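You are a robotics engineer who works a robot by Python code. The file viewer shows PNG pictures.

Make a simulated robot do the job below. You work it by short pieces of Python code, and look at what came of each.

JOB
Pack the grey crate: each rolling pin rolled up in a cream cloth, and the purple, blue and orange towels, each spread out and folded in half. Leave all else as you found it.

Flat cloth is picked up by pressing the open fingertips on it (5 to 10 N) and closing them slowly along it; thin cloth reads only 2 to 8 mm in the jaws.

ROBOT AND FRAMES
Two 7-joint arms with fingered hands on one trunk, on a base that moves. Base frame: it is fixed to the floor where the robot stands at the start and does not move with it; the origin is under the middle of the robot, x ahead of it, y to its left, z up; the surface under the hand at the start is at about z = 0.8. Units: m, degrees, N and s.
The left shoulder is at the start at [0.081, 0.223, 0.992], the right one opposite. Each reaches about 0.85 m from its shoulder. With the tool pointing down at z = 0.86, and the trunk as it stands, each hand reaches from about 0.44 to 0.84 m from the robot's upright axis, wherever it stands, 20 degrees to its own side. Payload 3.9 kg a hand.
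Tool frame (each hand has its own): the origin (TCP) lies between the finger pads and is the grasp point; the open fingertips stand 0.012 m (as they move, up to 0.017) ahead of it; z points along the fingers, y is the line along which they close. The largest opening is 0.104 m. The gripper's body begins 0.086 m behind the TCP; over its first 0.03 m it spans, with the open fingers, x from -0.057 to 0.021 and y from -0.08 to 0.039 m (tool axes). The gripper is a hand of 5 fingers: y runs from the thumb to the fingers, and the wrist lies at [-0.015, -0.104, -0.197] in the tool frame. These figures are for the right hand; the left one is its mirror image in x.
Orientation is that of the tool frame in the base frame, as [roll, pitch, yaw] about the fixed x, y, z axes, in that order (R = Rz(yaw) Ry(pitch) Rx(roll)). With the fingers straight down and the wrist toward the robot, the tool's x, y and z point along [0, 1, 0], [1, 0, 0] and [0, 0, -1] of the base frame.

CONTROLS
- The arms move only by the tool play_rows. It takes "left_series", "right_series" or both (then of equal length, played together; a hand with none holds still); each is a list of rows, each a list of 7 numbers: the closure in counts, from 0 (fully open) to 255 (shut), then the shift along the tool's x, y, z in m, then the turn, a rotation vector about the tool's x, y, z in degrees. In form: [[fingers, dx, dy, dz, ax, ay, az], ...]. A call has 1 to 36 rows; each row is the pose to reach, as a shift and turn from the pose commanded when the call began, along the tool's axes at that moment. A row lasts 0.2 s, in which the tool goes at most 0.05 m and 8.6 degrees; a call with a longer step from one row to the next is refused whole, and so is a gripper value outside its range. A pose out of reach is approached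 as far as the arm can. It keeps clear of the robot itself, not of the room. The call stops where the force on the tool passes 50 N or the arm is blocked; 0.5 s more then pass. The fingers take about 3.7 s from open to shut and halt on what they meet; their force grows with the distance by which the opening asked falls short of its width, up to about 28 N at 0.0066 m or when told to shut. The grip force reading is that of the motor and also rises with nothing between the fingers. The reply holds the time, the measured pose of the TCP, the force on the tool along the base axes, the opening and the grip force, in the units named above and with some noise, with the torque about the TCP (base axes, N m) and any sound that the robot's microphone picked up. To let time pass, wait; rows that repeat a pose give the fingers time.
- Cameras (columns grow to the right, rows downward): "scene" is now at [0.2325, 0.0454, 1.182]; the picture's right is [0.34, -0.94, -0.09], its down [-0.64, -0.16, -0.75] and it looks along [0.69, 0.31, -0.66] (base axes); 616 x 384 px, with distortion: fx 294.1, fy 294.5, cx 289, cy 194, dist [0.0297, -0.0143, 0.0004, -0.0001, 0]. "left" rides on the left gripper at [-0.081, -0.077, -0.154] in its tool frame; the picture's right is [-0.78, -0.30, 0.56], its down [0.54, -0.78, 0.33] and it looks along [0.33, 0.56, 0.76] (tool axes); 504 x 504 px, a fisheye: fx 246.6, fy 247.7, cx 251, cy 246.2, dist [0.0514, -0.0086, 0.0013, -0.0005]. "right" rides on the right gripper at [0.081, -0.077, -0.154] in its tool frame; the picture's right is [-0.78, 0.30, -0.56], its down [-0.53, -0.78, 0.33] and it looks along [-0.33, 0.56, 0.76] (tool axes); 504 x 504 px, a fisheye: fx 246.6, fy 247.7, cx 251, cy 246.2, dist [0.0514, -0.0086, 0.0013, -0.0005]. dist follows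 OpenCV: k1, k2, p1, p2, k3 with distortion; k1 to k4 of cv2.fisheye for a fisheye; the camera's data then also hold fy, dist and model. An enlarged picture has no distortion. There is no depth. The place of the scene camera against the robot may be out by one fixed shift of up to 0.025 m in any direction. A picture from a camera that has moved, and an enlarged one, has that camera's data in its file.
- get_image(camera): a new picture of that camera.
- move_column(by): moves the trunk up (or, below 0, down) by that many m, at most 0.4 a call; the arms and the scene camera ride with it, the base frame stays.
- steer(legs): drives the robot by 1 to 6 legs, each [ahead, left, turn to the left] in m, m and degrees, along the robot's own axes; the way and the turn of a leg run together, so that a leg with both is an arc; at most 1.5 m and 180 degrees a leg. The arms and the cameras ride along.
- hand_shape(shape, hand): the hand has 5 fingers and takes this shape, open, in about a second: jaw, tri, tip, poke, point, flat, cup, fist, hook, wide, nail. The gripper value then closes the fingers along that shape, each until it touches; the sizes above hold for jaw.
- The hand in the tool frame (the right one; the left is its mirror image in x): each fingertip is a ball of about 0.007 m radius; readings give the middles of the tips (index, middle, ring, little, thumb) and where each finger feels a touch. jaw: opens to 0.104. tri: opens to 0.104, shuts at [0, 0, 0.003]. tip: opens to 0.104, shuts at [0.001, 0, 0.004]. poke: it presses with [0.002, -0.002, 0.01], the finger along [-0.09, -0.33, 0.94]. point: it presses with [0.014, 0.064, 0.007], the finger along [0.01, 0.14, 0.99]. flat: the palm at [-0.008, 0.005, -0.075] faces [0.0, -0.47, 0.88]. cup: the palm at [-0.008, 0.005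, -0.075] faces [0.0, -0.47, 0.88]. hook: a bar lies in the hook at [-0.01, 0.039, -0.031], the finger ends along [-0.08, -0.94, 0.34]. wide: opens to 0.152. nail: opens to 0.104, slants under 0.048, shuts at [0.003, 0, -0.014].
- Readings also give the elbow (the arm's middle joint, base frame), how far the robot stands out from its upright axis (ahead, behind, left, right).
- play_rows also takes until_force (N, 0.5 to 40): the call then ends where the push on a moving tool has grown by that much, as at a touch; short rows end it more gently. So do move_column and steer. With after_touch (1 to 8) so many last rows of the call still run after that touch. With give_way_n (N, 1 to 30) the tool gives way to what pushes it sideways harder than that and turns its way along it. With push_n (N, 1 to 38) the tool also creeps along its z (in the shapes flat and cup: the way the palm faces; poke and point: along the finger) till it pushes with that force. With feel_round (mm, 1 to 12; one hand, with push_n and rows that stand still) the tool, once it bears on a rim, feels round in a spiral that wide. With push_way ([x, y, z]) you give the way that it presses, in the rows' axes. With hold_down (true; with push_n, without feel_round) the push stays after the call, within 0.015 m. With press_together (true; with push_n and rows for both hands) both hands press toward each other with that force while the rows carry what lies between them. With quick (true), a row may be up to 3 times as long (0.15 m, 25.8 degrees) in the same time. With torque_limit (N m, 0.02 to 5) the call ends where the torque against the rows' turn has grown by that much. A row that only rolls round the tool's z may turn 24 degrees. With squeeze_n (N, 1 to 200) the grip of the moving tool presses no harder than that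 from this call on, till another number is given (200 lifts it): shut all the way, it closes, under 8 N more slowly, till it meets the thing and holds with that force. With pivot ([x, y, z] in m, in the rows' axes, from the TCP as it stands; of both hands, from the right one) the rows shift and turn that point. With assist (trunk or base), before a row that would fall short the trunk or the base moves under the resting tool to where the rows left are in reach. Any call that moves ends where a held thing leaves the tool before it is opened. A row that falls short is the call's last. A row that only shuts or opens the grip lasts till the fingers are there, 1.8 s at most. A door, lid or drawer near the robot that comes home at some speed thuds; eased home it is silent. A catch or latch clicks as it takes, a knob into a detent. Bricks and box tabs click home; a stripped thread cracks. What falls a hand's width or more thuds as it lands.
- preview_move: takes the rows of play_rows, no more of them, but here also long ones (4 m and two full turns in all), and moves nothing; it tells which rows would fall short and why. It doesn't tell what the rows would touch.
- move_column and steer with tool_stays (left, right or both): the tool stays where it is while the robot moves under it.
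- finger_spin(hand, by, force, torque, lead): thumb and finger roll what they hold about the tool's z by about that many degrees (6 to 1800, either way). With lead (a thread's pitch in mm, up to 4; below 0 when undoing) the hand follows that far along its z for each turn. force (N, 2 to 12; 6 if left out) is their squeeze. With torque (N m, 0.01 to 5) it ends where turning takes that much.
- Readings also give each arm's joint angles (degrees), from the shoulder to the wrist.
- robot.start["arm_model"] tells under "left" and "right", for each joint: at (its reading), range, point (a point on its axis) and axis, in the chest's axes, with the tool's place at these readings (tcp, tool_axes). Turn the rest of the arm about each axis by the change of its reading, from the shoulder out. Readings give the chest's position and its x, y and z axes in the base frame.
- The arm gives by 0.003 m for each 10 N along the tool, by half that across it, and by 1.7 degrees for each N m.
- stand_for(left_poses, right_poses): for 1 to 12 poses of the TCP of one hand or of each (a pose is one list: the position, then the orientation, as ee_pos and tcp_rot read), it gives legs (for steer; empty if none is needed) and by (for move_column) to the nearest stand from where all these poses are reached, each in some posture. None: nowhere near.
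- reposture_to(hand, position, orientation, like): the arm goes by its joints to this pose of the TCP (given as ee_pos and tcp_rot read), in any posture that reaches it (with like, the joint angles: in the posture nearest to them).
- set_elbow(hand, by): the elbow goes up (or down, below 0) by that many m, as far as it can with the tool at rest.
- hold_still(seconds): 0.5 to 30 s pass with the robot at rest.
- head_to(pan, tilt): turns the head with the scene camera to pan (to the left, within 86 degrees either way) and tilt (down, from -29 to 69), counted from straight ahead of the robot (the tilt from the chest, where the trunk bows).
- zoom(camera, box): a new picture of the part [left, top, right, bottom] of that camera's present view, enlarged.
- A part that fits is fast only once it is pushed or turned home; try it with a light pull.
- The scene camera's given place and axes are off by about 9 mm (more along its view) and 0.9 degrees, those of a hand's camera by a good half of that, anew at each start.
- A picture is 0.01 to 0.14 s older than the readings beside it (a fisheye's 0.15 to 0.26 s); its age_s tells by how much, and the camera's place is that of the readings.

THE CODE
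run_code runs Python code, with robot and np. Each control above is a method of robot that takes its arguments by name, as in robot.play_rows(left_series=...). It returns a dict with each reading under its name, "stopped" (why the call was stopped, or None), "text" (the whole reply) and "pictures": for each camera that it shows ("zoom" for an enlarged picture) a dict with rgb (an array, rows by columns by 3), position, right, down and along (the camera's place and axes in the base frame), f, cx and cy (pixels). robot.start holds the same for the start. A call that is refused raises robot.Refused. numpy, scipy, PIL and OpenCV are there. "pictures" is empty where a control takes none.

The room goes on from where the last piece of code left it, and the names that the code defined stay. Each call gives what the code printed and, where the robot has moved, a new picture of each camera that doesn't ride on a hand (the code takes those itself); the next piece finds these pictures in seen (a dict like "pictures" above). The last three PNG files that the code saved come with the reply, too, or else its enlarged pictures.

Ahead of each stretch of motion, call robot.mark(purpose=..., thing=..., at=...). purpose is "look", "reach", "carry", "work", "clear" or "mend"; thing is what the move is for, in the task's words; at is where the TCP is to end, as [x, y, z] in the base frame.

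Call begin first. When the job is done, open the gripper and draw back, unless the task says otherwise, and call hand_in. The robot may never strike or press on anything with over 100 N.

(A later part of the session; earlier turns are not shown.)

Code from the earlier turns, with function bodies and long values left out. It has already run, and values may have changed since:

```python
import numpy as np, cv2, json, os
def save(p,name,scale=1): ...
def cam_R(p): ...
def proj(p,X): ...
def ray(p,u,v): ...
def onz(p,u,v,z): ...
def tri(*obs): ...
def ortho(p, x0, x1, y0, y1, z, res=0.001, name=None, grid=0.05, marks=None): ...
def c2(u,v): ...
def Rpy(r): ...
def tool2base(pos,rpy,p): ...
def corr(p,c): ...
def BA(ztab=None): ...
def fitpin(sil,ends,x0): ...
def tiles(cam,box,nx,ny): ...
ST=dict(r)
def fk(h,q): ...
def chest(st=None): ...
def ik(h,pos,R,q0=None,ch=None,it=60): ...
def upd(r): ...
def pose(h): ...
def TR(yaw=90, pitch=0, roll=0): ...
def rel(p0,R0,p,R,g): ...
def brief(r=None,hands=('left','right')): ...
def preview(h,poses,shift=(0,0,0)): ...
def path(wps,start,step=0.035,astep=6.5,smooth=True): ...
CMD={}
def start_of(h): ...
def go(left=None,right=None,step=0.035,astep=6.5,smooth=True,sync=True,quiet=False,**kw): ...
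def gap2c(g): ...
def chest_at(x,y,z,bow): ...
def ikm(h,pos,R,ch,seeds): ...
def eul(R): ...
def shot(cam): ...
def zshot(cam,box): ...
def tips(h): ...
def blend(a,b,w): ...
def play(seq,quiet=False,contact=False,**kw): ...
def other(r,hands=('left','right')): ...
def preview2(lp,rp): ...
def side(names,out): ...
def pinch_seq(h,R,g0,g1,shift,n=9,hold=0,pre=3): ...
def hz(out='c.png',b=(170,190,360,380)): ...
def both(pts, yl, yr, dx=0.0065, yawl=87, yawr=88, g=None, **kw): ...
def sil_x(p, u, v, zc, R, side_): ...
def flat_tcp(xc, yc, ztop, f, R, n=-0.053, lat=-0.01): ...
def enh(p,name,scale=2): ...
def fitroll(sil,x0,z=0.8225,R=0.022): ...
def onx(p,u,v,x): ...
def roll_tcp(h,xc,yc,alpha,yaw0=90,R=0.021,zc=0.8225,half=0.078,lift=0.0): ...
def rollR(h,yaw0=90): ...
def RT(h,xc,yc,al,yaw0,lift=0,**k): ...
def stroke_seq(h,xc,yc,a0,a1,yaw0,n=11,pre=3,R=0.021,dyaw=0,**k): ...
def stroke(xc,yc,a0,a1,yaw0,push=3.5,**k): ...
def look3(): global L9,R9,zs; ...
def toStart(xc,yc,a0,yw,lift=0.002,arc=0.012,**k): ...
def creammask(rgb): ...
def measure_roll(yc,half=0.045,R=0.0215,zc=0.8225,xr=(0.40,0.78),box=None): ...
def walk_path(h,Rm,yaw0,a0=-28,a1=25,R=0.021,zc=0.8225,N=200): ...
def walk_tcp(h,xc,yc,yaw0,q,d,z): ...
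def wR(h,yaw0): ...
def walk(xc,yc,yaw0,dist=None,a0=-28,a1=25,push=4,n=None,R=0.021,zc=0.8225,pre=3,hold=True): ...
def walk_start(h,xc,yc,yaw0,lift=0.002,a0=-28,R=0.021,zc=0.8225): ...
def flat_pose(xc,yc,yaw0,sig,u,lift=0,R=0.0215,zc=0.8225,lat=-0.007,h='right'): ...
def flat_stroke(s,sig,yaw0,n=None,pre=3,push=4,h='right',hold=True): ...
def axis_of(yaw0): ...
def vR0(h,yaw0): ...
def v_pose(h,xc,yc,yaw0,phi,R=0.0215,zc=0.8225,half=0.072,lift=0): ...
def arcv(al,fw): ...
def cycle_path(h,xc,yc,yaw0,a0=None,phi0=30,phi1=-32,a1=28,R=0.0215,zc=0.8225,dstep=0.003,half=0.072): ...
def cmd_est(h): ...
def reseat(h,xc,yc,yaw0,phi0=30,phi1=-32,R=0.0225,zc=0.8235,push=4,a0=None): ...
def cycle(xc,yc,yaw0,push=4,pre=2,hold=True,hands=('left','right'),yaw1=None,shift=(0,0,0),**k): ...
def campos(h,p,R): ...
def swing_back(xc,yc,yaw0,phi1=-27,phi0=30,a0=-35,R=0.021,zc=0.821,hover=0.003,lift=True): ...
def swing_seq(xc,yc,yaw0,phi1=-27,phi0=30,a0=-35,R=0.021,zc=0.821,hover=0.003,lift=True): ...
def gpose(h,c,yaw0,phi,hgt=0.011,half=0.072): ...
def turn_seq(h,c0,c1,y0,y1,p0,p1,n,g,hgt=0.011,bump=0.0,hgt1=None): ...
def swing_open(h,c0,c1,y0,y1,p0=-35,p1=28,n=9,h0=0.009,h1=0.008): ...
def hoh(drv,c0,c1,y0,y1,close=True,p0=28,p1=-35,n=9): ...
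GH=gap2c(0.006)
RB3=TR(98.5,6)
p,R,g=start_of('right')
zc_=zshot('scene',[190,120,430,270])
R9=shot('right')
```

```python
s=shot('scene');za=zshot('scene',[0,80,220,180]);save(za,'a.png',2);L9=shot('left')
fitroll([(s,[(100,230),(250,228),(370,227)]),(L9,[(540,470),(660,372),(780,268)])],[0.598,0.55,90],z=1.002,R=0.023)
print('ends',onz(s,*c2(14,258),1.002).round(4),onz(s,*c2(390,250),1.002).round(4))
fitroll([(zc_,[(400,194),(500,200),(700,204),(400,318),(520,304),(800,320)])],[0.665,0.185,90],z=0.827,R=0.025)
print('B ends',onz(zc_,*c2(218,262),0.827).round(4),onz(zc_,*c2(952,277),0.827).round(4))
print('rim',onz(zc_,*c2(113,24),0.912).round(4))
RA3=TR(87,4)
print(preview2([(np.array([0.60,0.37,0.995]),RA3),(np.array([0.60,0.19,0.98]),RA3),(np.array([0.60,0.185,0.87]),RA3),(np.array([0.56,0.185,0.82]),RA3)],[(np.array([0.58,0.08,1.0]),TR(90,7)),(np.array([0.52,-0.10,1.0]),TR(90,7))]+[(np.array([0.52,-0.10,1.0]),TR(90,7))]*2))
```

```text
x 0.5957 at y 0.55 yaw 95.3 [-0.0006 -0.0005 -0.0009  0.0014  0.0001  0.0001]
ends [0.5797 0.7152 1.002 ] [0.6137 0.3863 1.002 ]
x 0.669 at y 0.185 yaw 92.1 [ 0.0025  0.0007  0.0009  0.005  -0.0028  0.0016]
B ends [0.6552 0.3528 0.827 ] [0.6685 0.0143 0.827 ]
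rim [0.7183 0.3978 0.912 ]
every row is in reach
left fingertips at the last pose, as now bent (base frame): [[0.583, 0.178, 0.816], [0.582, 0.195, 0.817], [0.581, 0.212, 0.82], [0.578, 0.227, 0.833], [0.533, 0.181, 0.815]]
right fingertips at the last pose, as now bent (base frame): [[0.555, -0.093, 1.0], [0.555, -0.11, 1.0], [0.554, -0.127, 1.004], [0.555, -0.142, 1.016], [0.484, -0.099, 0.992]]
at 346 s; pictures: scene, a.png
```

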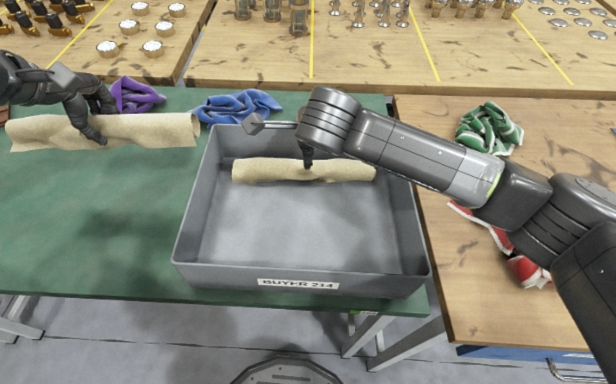

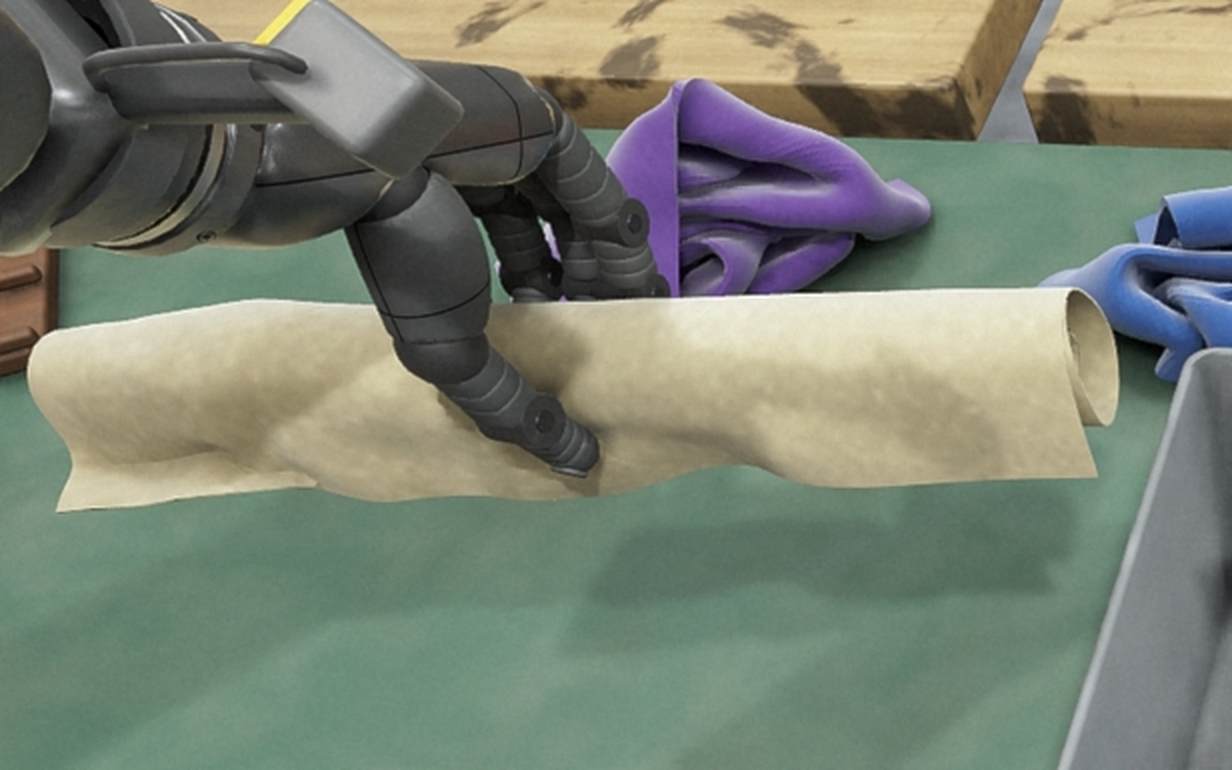

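```python
robot.mark(purpose='carry',thing='rolled-up left rolling pin into the grey crate',at=[0.562,0.187,0.820])
RA3=TR(83,4);CMD.pop('left',None)
WL=[(np.array([0.60,0.52,0.996]),TR(86.5,3),GH,2),(np.array([0.60,0.25,0.992]),RA3,GH,8),(np.array([0.60,0.188,0.965]),RA3,GH,3),(np.array([0.602,0.187,0.872]),RA3,GH,4),(np.array([0.583,0.187,0.843]),TR(83,3),GH,3),(np.array([0.569,0.187,0.828]),TR(83,2),GH,2),(np.array([0.562,0.187,0.8215]),TR(83,2),GH,2)]
WR=[(np.array([0.61,0.14,0.985]),TR(92,7),None,2),(np.array([0.50,-0.10,1.0]),TR(90,7),None,7)]
r=go(left=WL,right=WR,sync=False)
print(tips('left'))
zc_=zshot('scene',[190,120,430,270]);save(zc_,'s.png',2);L9=shot('left');save(L9,'l.png',2)
```

```text
> left_touch: [-, -, -, -, [-0.0044, -0.0211, 0.0006]]
  > left joints allow a turn about the tool's z of: [60.0, -120.0]
  > right joints allow a turn about the tool's z of: [100.0, -230.0]
left [0.5615, 0.1871, 0.8218] [177.9, 0.1, 83.0] F [0.3, 0.1, -2.1] gap 0.0286 gf 20.1 q [87, 16, -118, 101, 35, -64, 104]
right [0.4998, -0.0994, 0.999] [172.8, -0.2, 89.9] F [0.2, 0.0, 0.4] gap 0.0546 gf 0.0 q [59, 78, -58, 136, 48, -71, 61]
[[0.5841 0.1785 0.8181]
 [0.5836 0.1956 0.8184]
 [0.5848 0.2123 0.8212]
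 [0.583  0.2279 0.8342]
 [0.5342 0.1855 0.8178]]
at 352 s; pictures: scene, s.png, l.png
```

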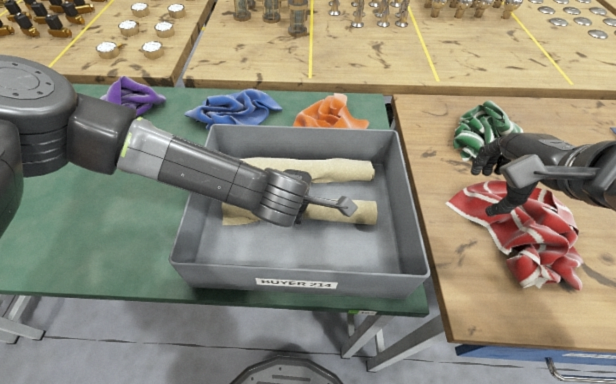

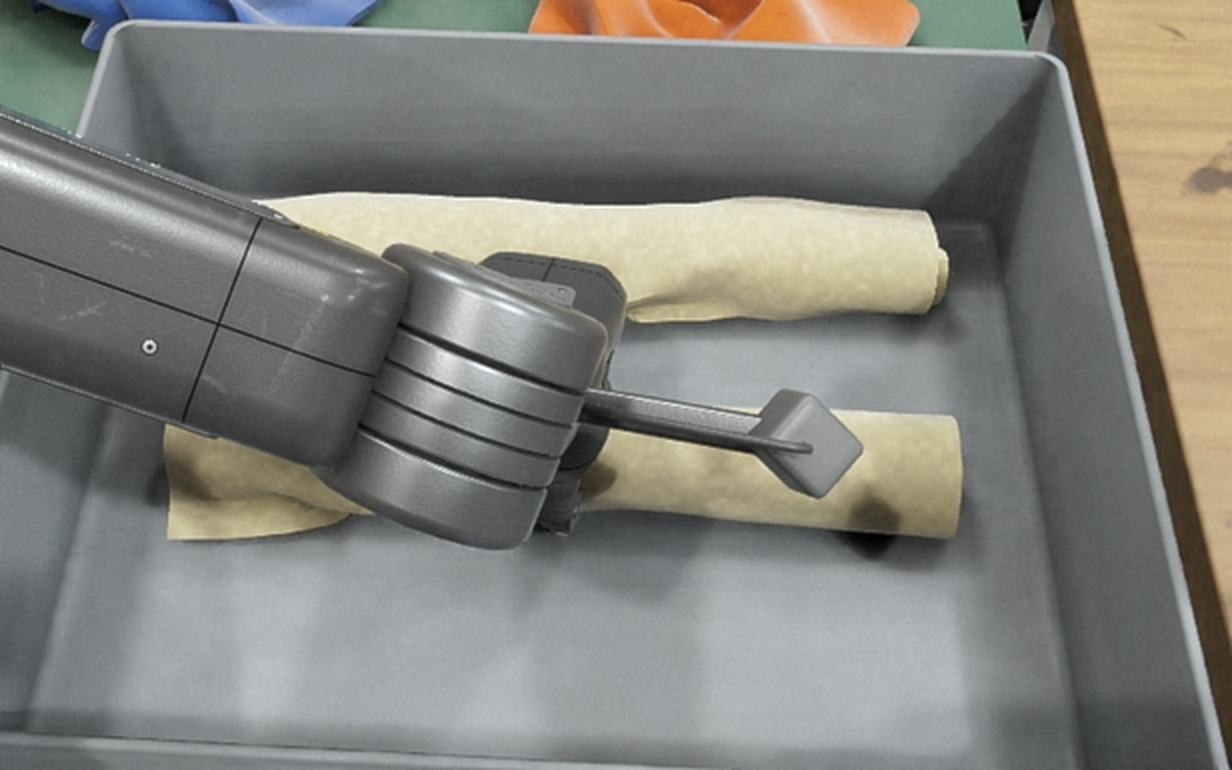

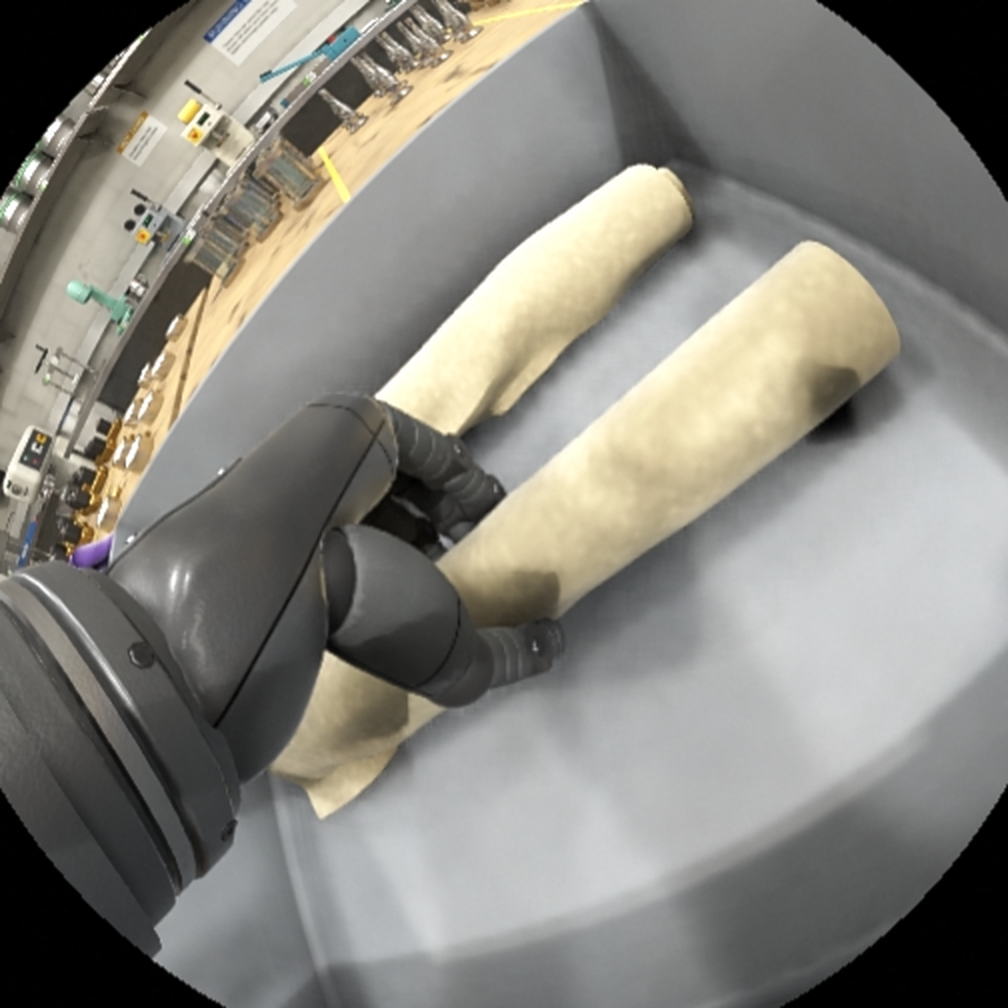

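```python
r=go(left=[(np.array([0.560,0.187,0.8195]),TR(83.5,2),GH,1),(np.array([0.560,0.187,0.8205]),TR(84,2),gap2c(0.036),1),(np.array([0.560,0.187,0.8205]),TR(84,2),gap2c(0.036),1),(np.array([0.619,0.186,0.8212]),TR(86,3),gap2c(0.036),7)],smooth=False)
robot.mark(purpose='clear',thing='rolled-up left rolling pin',at=[0.60,0.20,0.94])
r=go(left=[(np.array([0.618,0.186,0.8235]),TR(88,3),gap2c(0.054),2),(np.array([0.616,0.186,0.868]),TR(89,3),gap2c(0.056),3),(np.array([0.595,0.20,0.95]),TR(90,5),gap2c(0.056),3)],smooth=False)
zc_=zshot('scene',[190,120,430,270]);save(zc_,'s.png',2);L9=shot('left');save(L9,'l.png',2);R9=shot('right');save(R9,'r.png',2)
```

```text
> left joints allow a turn about the tool's z of: [50.0, -100.0]
left [0.6189, 0.1861, 0.8205] [177.0, -0.1, 86.2] F [-0.2, 0.2, 0.0] gap 0.035 gf 1.0 q [86, 13, -117, 89, 38, -59, 99]
  > left joints allow a turn about the tool's z of: [50.0, -110.0]
left [0.5949, 0.1998, 0.9502] [174.9, -0.2, 89.8] F [0.2, 0.0, -0.1] gap 0.0546 gf 0.0 q [101, 19, -111, 106, 49, -72, 100]
at 357 s; pictures: scene, s.png, l.png, r.png
```

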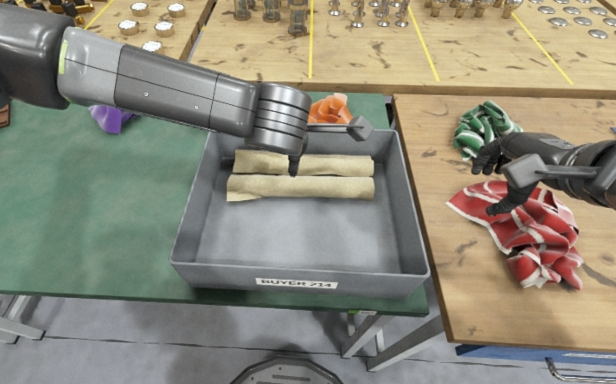

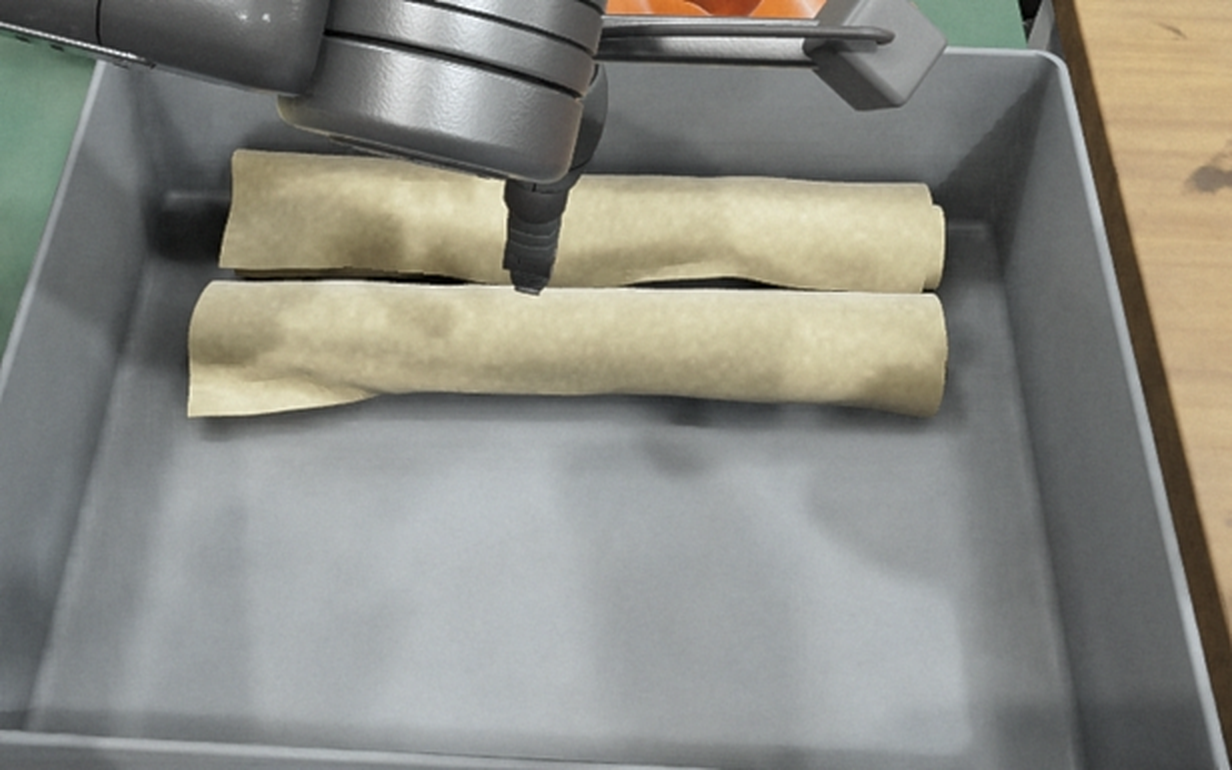

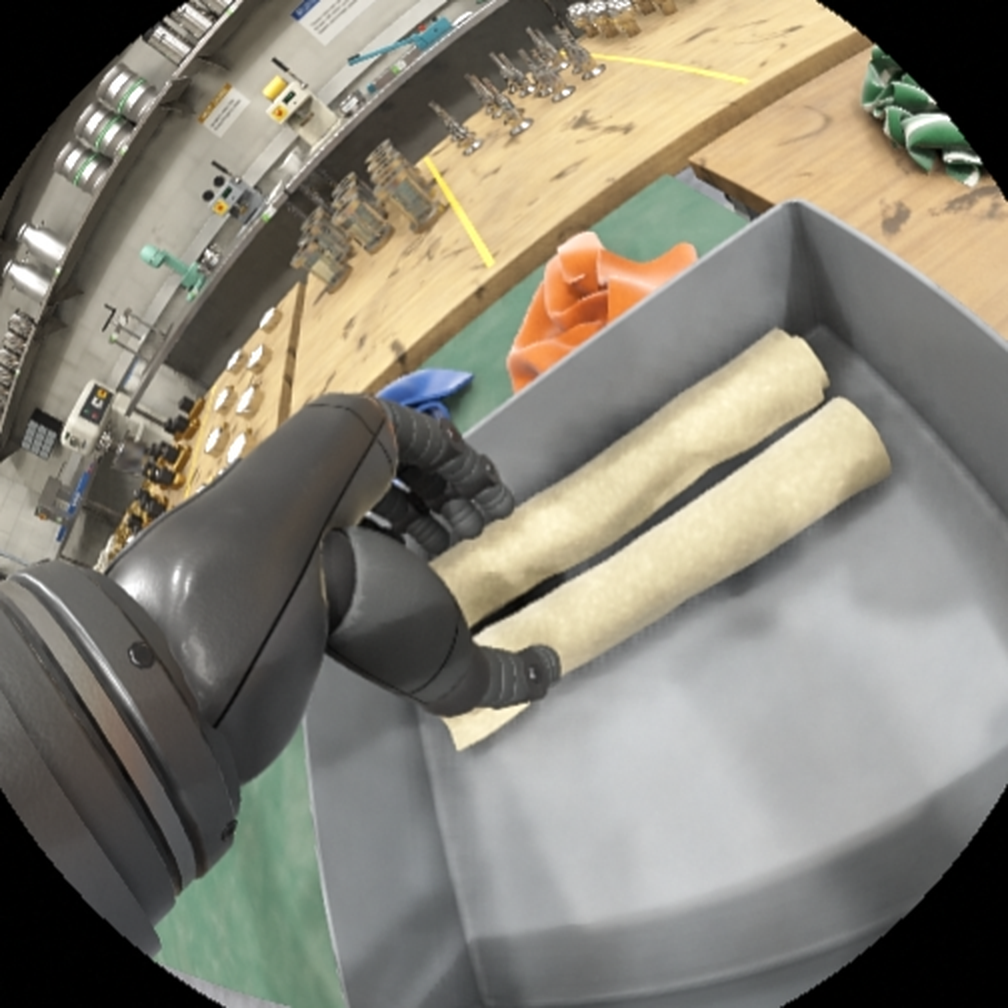

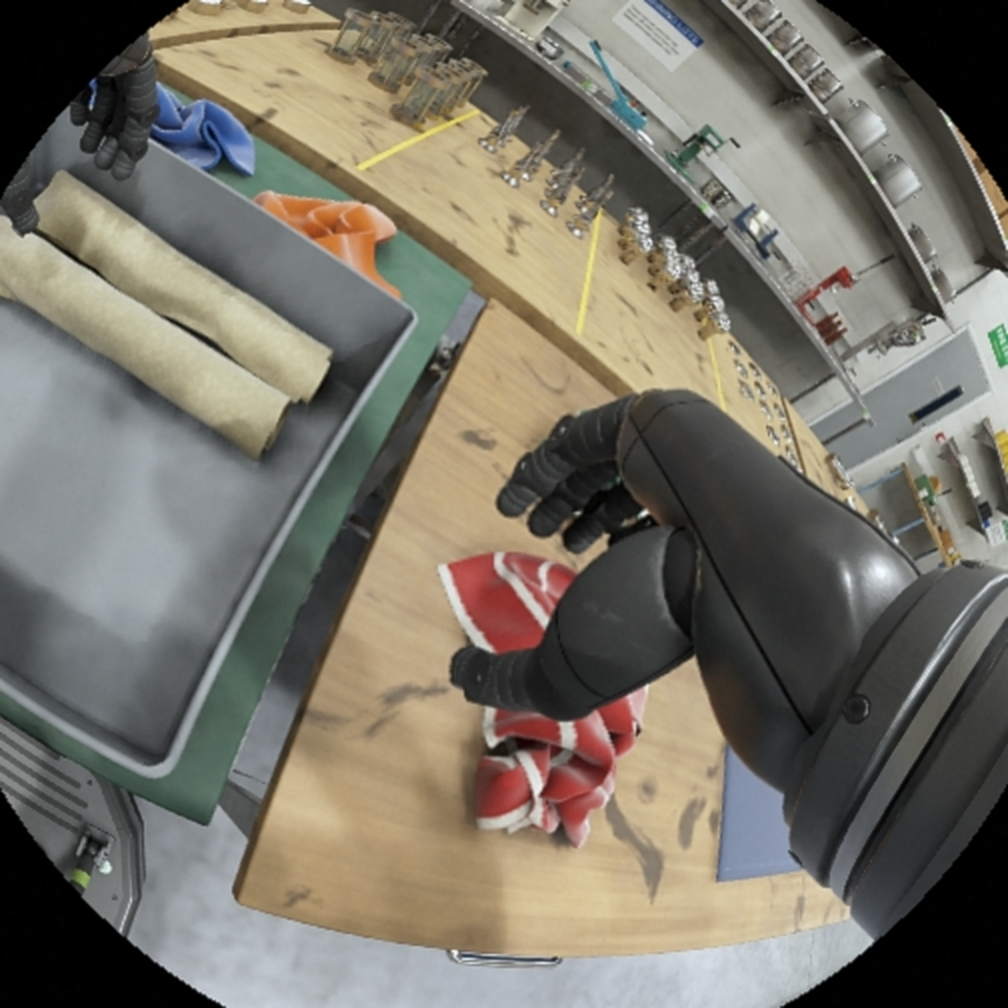

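```python
robot.mark(purpose='clear',thing='grey crate',at=[0.52,0.44,1.0])
r=go(left=[(np.array([0.57,0.26,0.995]),TR(88,10),None,3),(np.array([0.52,0.44,1.0]),TR(80,15),None,6)])
P_or1=zshot('scene',[280,80,385,145]);save(P_or1,'o.png',2)
P_bl1=zshot('scene',[175,75,295,140]);save(P_bl1,'b.png',2)
P_pu1=zshot('scene',[80,68,190,140]);save(P_pu1,'p.png',2)
zc_=zshot('scene',[215,140,390,215]);save(zc_,'s.png',2)
side(['o.png','b.png'],'ob.png')
```

```text
> left joints allow a turn about the tool's z of: [30.0, -100.0]
left [0.5202, 0.4404, 0.9997] [165.0, 0.1, 79.9] F [0.2, -0.1, 0.1] gap 0.0546 gf 0.1 q [114, 77, -123, 136, 37, -52, 71]
at 360 s; pictures: scene, b.png, p.png, s.png
```

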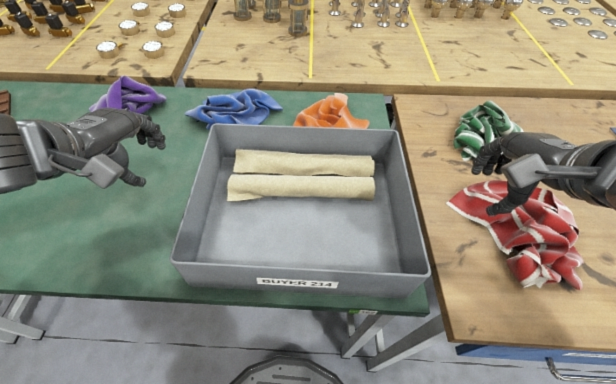

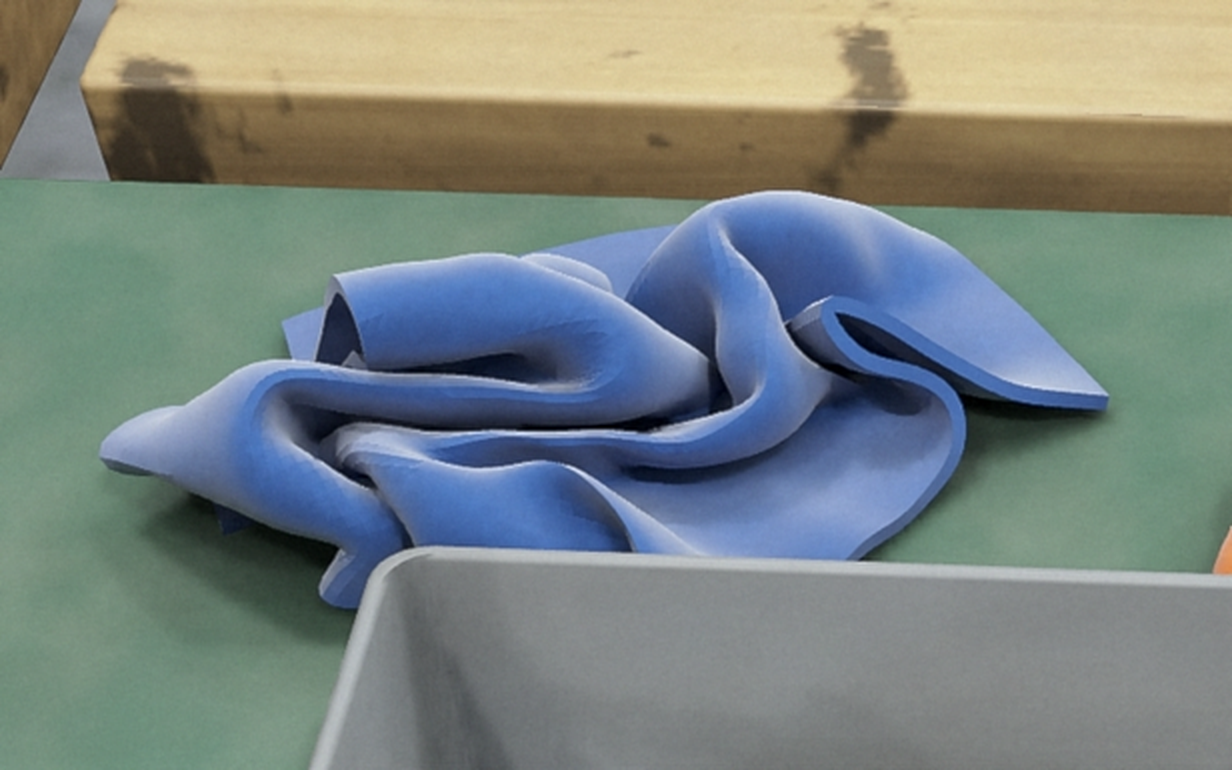

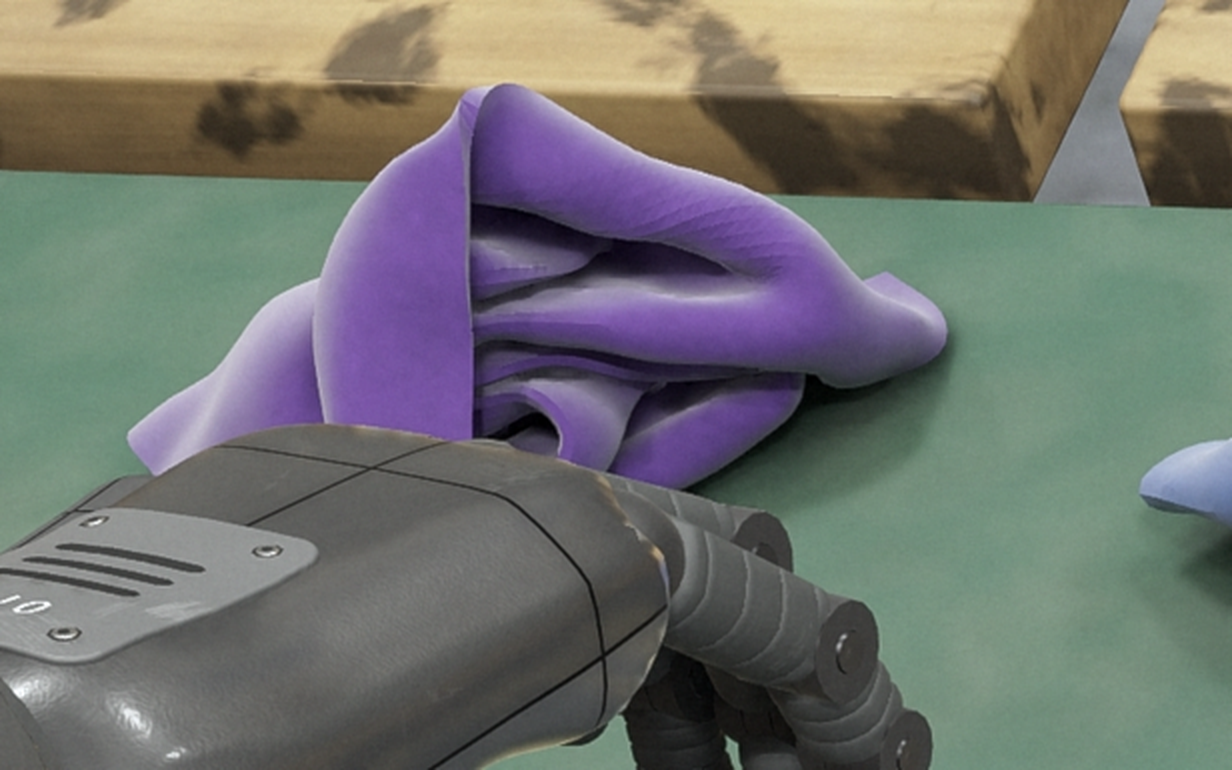

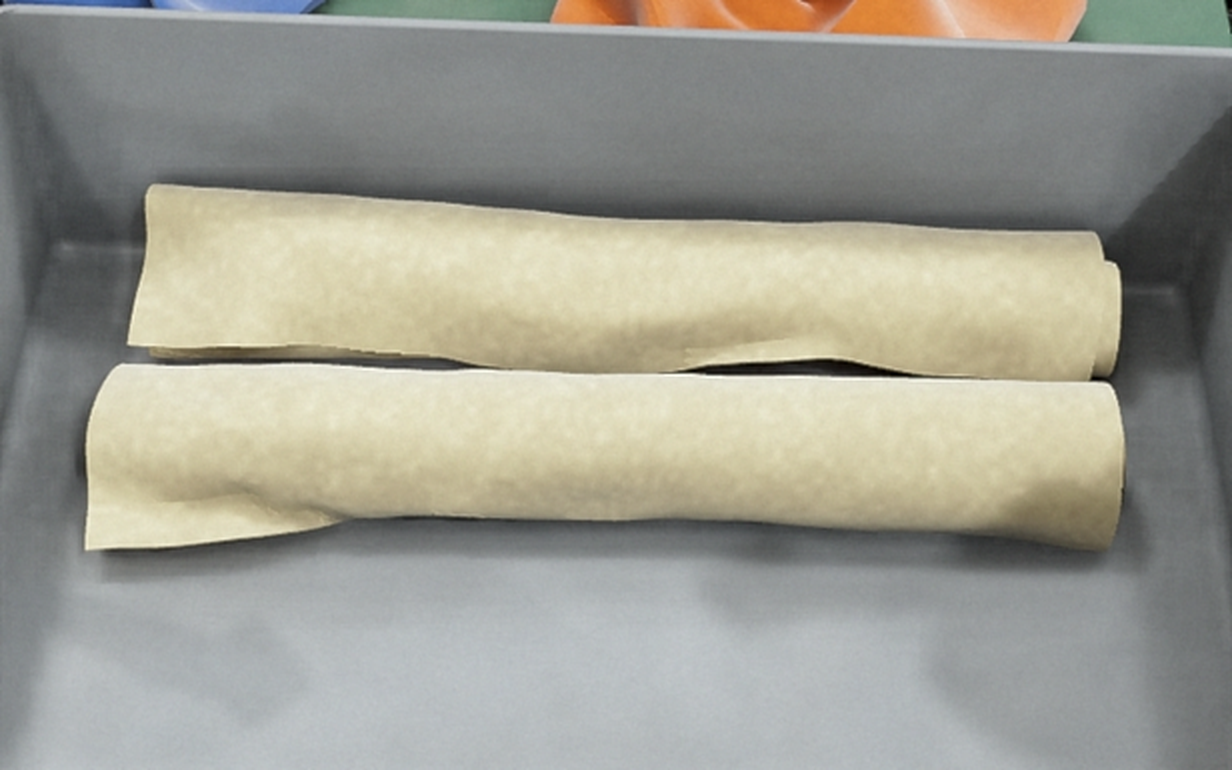

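```python
robot.mark(purpose='reach',thing='purple towel',at=[0.54,0.94,1.0])
print(ST['robot x, y, heading'],ST['left_elbow'],ST['right_elbow'])
r=other(robot.steer(legs=[[0.018,0.50,0.8]]));brief(r);print(ST['robot x, y, heading'])
s=shot('scene');save(s,'full.png',2)
P_pu2=zshot('scene',[245,75,345,150]);save(P_pu2,'p.png',2)
P_bl2=zshot('scene',[350,85,465,155]);save(P_bl2,'b.png',2)
```

```text
[0.0941, 0.1886, -0.8] [0.204, 0.727, 1.2211] [0.184, -0.351, 1.159]
left [0.5371, 0.9423, 0.9991] [165.0, 0.1, 80.8] F [0.3, 0.0, -0.1] gap 0.0546 gf 0.0 q [114, 77, -123, 136, 37, -51, 71]
right [0.5224, 0.4032, 1.0003] [172.7, -0.1, 90.7] F [0.2, 0.0, 0.2] gap 0.0546 gf 0.1 q [59, 78, -58, 136, 48, -71, 61]
[0.1127, 0.6812, 0.2]
at 363 s; pictures: scene, full.png, p.png, b.png
```

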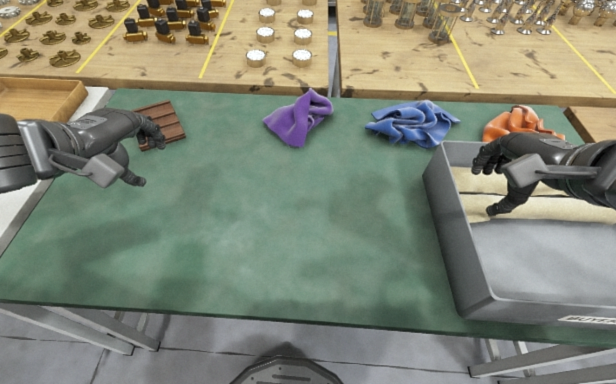

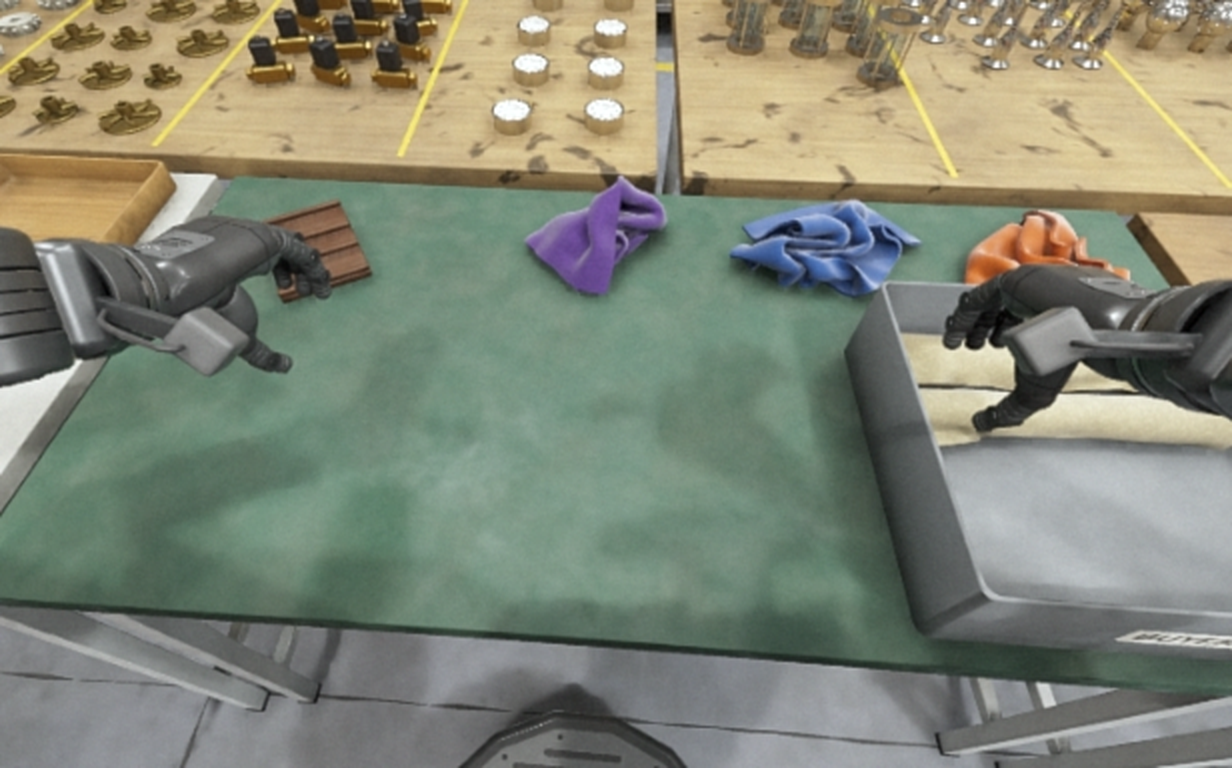

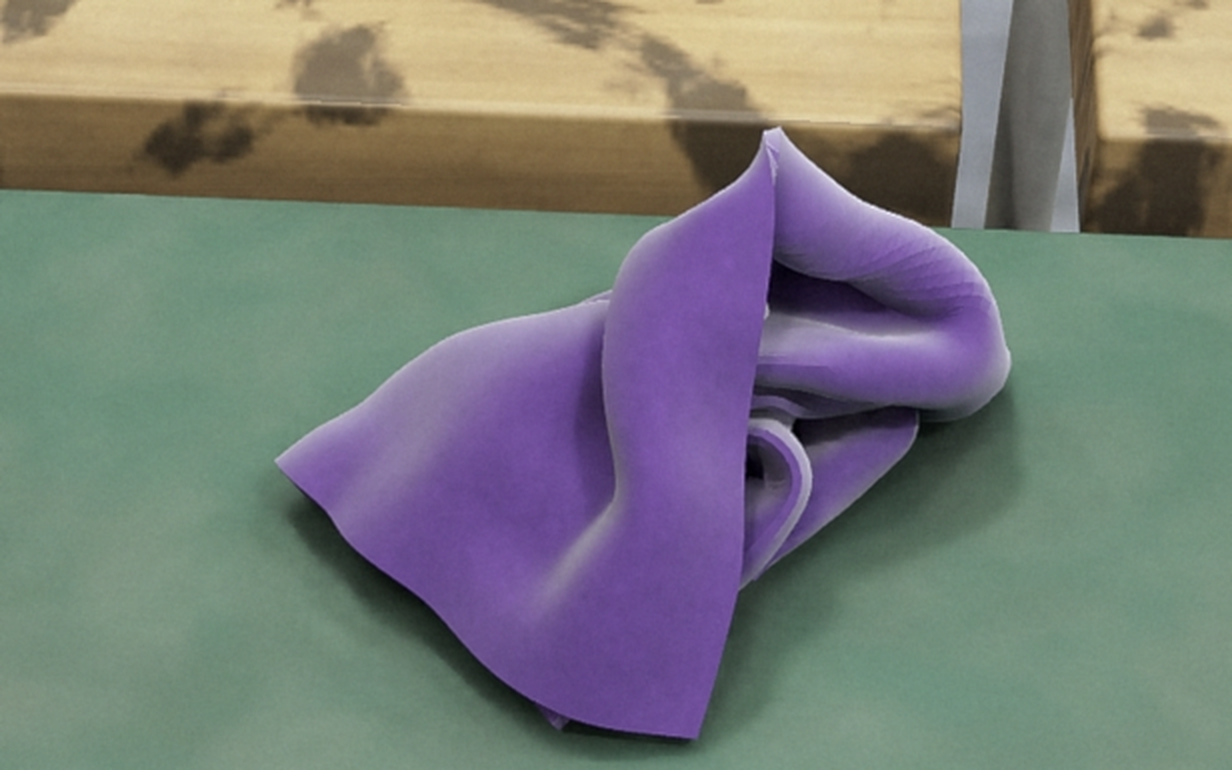

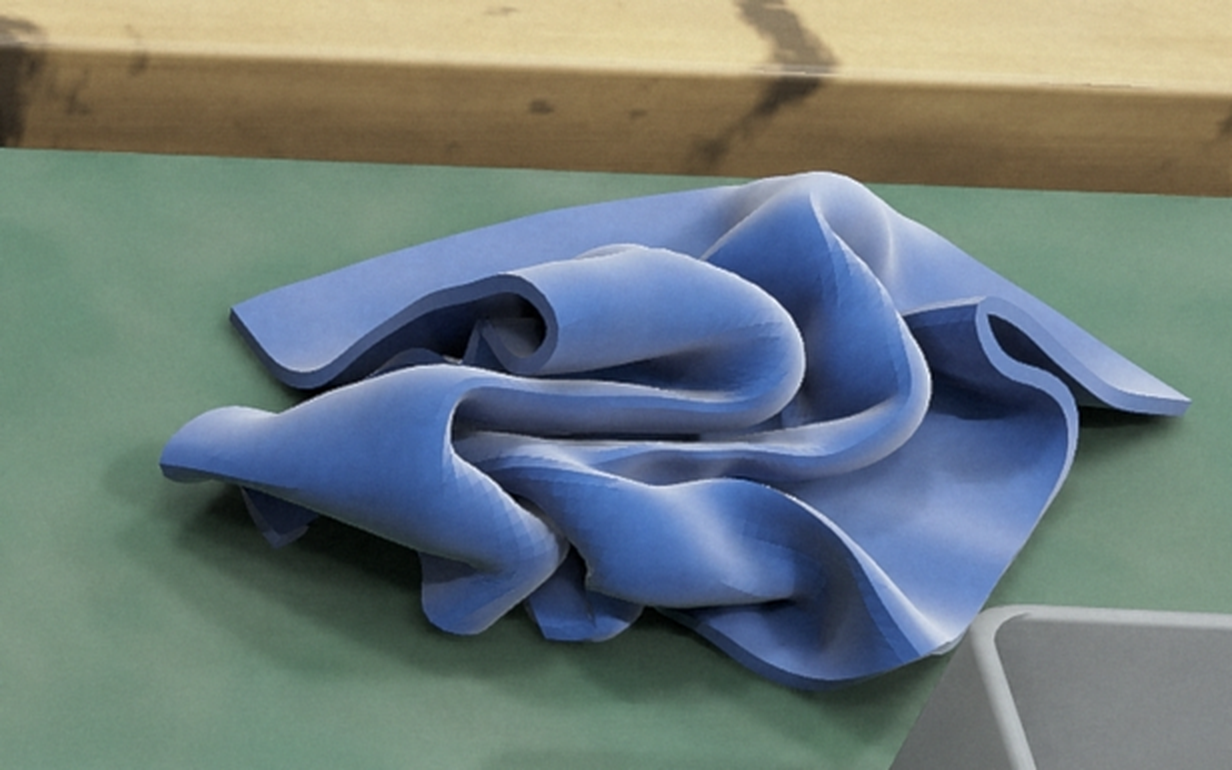

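```python
print('blue corner a',tri((P_bl1,*c2(283,321)),(P_bl2,*c2(232,308))))
print('blue corner b',tri((P_bl1,*c2(1108,397)),(P_bl2,*c2(1190,400))))
print('blue tip',tri((P_bl1,*c2(100,455)),(P_bl2,*c2(160,462))))
print('purple peak',tri((P_pu1,*c2(480,92)),(P_pu2,*c2(772,130))))
print('purple left',tri((P_pu1,*c2(127,436)),(P_pu2,*c2(276,460))))
print('purple C1',onz(P_pu2,*c2(697,738),0.805).round(4),'under',onz(P_pu2,*c2(558,727),0.803).round(4))
L9=shot('left');R9=shot('right');save(L9,'l.png',2);save(R9,'r.png',2)
def zoom_at(cam,P,w=0.12,name=None,scale=2):
    p=shot(cam);uv=proj(p,np.array([P],float))[0];d=np.linalg.norm(np.array(P)-p['position']);hw=p['f']*w/d
    H,Wd=p['rgb'].shape[:2];hh=hw*H/Wd
    box=[int(max(0,uv[0]-hw)),int(max(0,uv[1]-hh)),int(min(Wd,uv[0]+hw)),int(min(H,uv[1]+hh))]
    z=zshot(cam,box)
    if name: save(z,name,scale)
    return z
zl=zoom_at('left',[0.86,0.71,0.82],0.13,'l.png');zr=zoom_at('right',[0.86,0.71,0.82],0.13,'r.png')
```

```text
blue corner a (array([0.9437, 0.499 , 0.8027]), [0.0001, 0.0001])
blue corner b (array([0.9218, 0.2521, 0.805 ]), [0.0003, 0.0003])
blue tip (array([0.8623, 0.527 , 0.8177]), [0.0001, 0.0001])
purple peak (array([0.9017, 0.6824, 0.9046]), [0.0008, 0.0008])
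purple left (array([0.8729, 0.8114, 0.8149]), [0.0011, 0.0011])
purple C1 [0.7875 0.6917 0.805 ] under [0.7907 0.7277 0.803 ]
at 363 s; pictures: l.png, r.png
```

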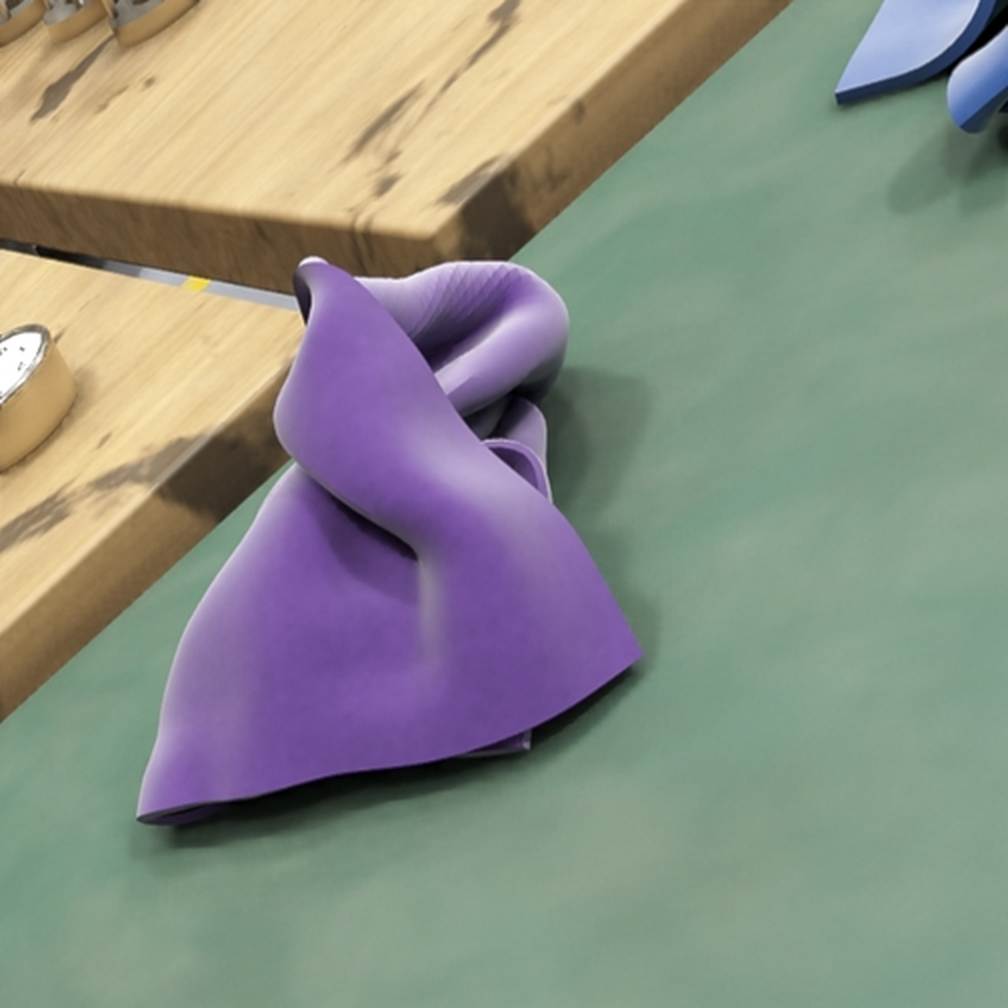

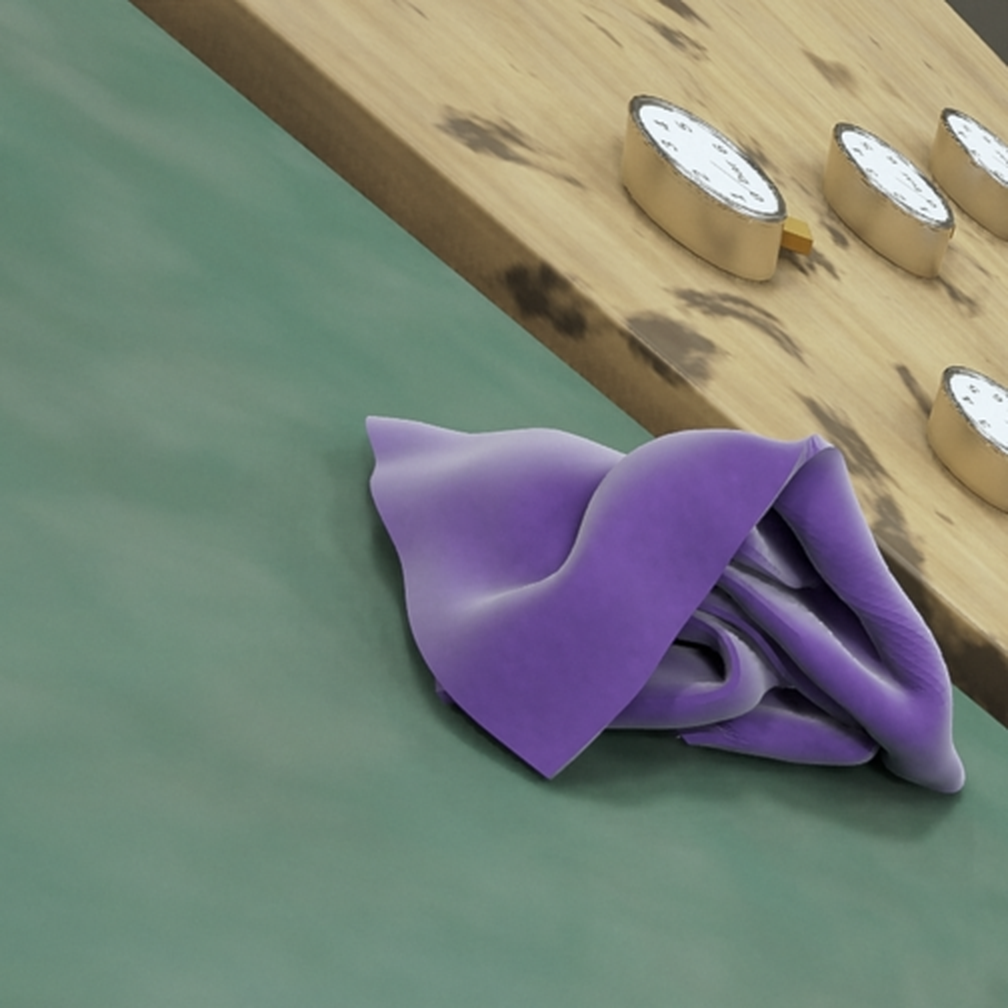

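```python
print('C1',tri((P_pu2,*c2(697,738)),(zl,*c2(641,656)),(zr,*c2(549,778))))
print('C2',tri((P_pu2,*c2(558,727)),(zl,*c2(530,749)),(zr,*c2(436,694))))
print('F',tri((P_pu2,*c2(276,460)),(zl,*c2(137,819)),(zr,*c2(366,417))))
print('loop top',tri((P_pu2,*c2(775,422)),(zl,*c2(515,440)),(zr,*c2(715,617))))
print('corner right',onz(zr,*c2(680,738),0.803).round(4))
def tri_curve(pa,pts,pb,curve):
    # points of picture pa matched to a polyline of picture pb by the epipolar constraint
    cv=np.array(curve,float);t=np.linspace(0,len(cv)-1,300);cu=np.stack([np.interp(t,np.arange(len(cv)),cv[:,i]) for i in range(2)],1);out=[]
    for u,v in pts:
        best=min((tri((pa,*c2(u,v)),(pb,*c2(*q))) for q in cu),key=lambda x:sum(x[1]));out.append(best[0])
    return np.array(out)
print(tri_curve(P_pu2,[(710,690),(722,640),(735,595),(745,480)],zr,[(549,778),(610,722),(650,665),(720,578),(790,480)]).round(4))
print(tri_curve(zl,[(600,682),(550,717),(480,748),(400,765)],zr,[(549,778),(490,735),(440,685),(415,630),(402,565),(372,490)]).round(4))
```

```text
C1 (array([0.7917, 0.6924, 0.8026]), [0.0014, 0.0009, 0.0006])
C2 (array([0.7908, 0.7289, 0.8041]), [0.0015, 0.0007, 0.0011])
F (array([0.8759, 0.813 , 0.8143]), [0.0013, 0.0009, 0.0005])
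loop top (array([0.8459, 0.6778, 0.8559]), [0.0029, 0.0059, 0.0032])
corner right [0.8527 0.6841 0.803 ]
[[0.7971 0.6892 0.8126]
 [0.8068 0.6869 0.8212]
 [0.812  0.6843 0.8317]
 [0.8333 0.6836 0.851 ]]
[[0.7816 0.7101 0.8144]
 [0.7894 0.722  0.8095]
 [0.7994 0.7381 0.8087]
 [0.814  0.7543 0.8108]]
at 363 s; pictures: none, as the robot has not moved
```

```python
def tipoff(h,g,which):
    sx=1 if h=='left' else -1
    return np.array([0.0007*sx,-(g/2+0.0075),0.003]) if which=='thumb' else np.array([0.0025*sx,g/2+0.0068,0.004])
def at_tip(h,P,R,g,which='thumb'): return np.array(P,float)-R@tipoff(h,g,which)
g=0.046;R1=TR(88,28)
p1=at_tip('left',[0.7965,0.7035,0.8135],R1,g)
pe=at_tip('left',[0.745,0.697,0.8125],TR(88,0.5),g)
print(p1,pe)
print(preview('left',[(np.array([0.70,0.78,0.95]),R1),(p1+[-0.02,0,0.05],R1),(p1,R1),(pe,TR(88,0.5))]))
print(preview('right',[(np.array([0.62,0.50,0.95]),TR(95,10))]))
```

```text
[0.82198151 0.70190974 0.83046773] [0.77542967 0.69523695 0.81576605]
every row is in reach
left fingertips at the last pose, as now bent (base frame): [[0.81, 0.686, 0.812], [0.81, 0.703, 0.812], [0.811, 0.72, 0.816], [0.814, 0.735, 0.828], [0.74, 0.695, 0.812]]
every row is in reach
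right fingertips at the last pose, as now bent (base frame): [[0.656, 0.508, 0.951], [0.657, 0.491, 0.951], [0.658, 0.474, 0.955], [0.659, 0.459, 0.967], [0.586, 0.496, 0.94]]
at 363 s; pictures: scene
```

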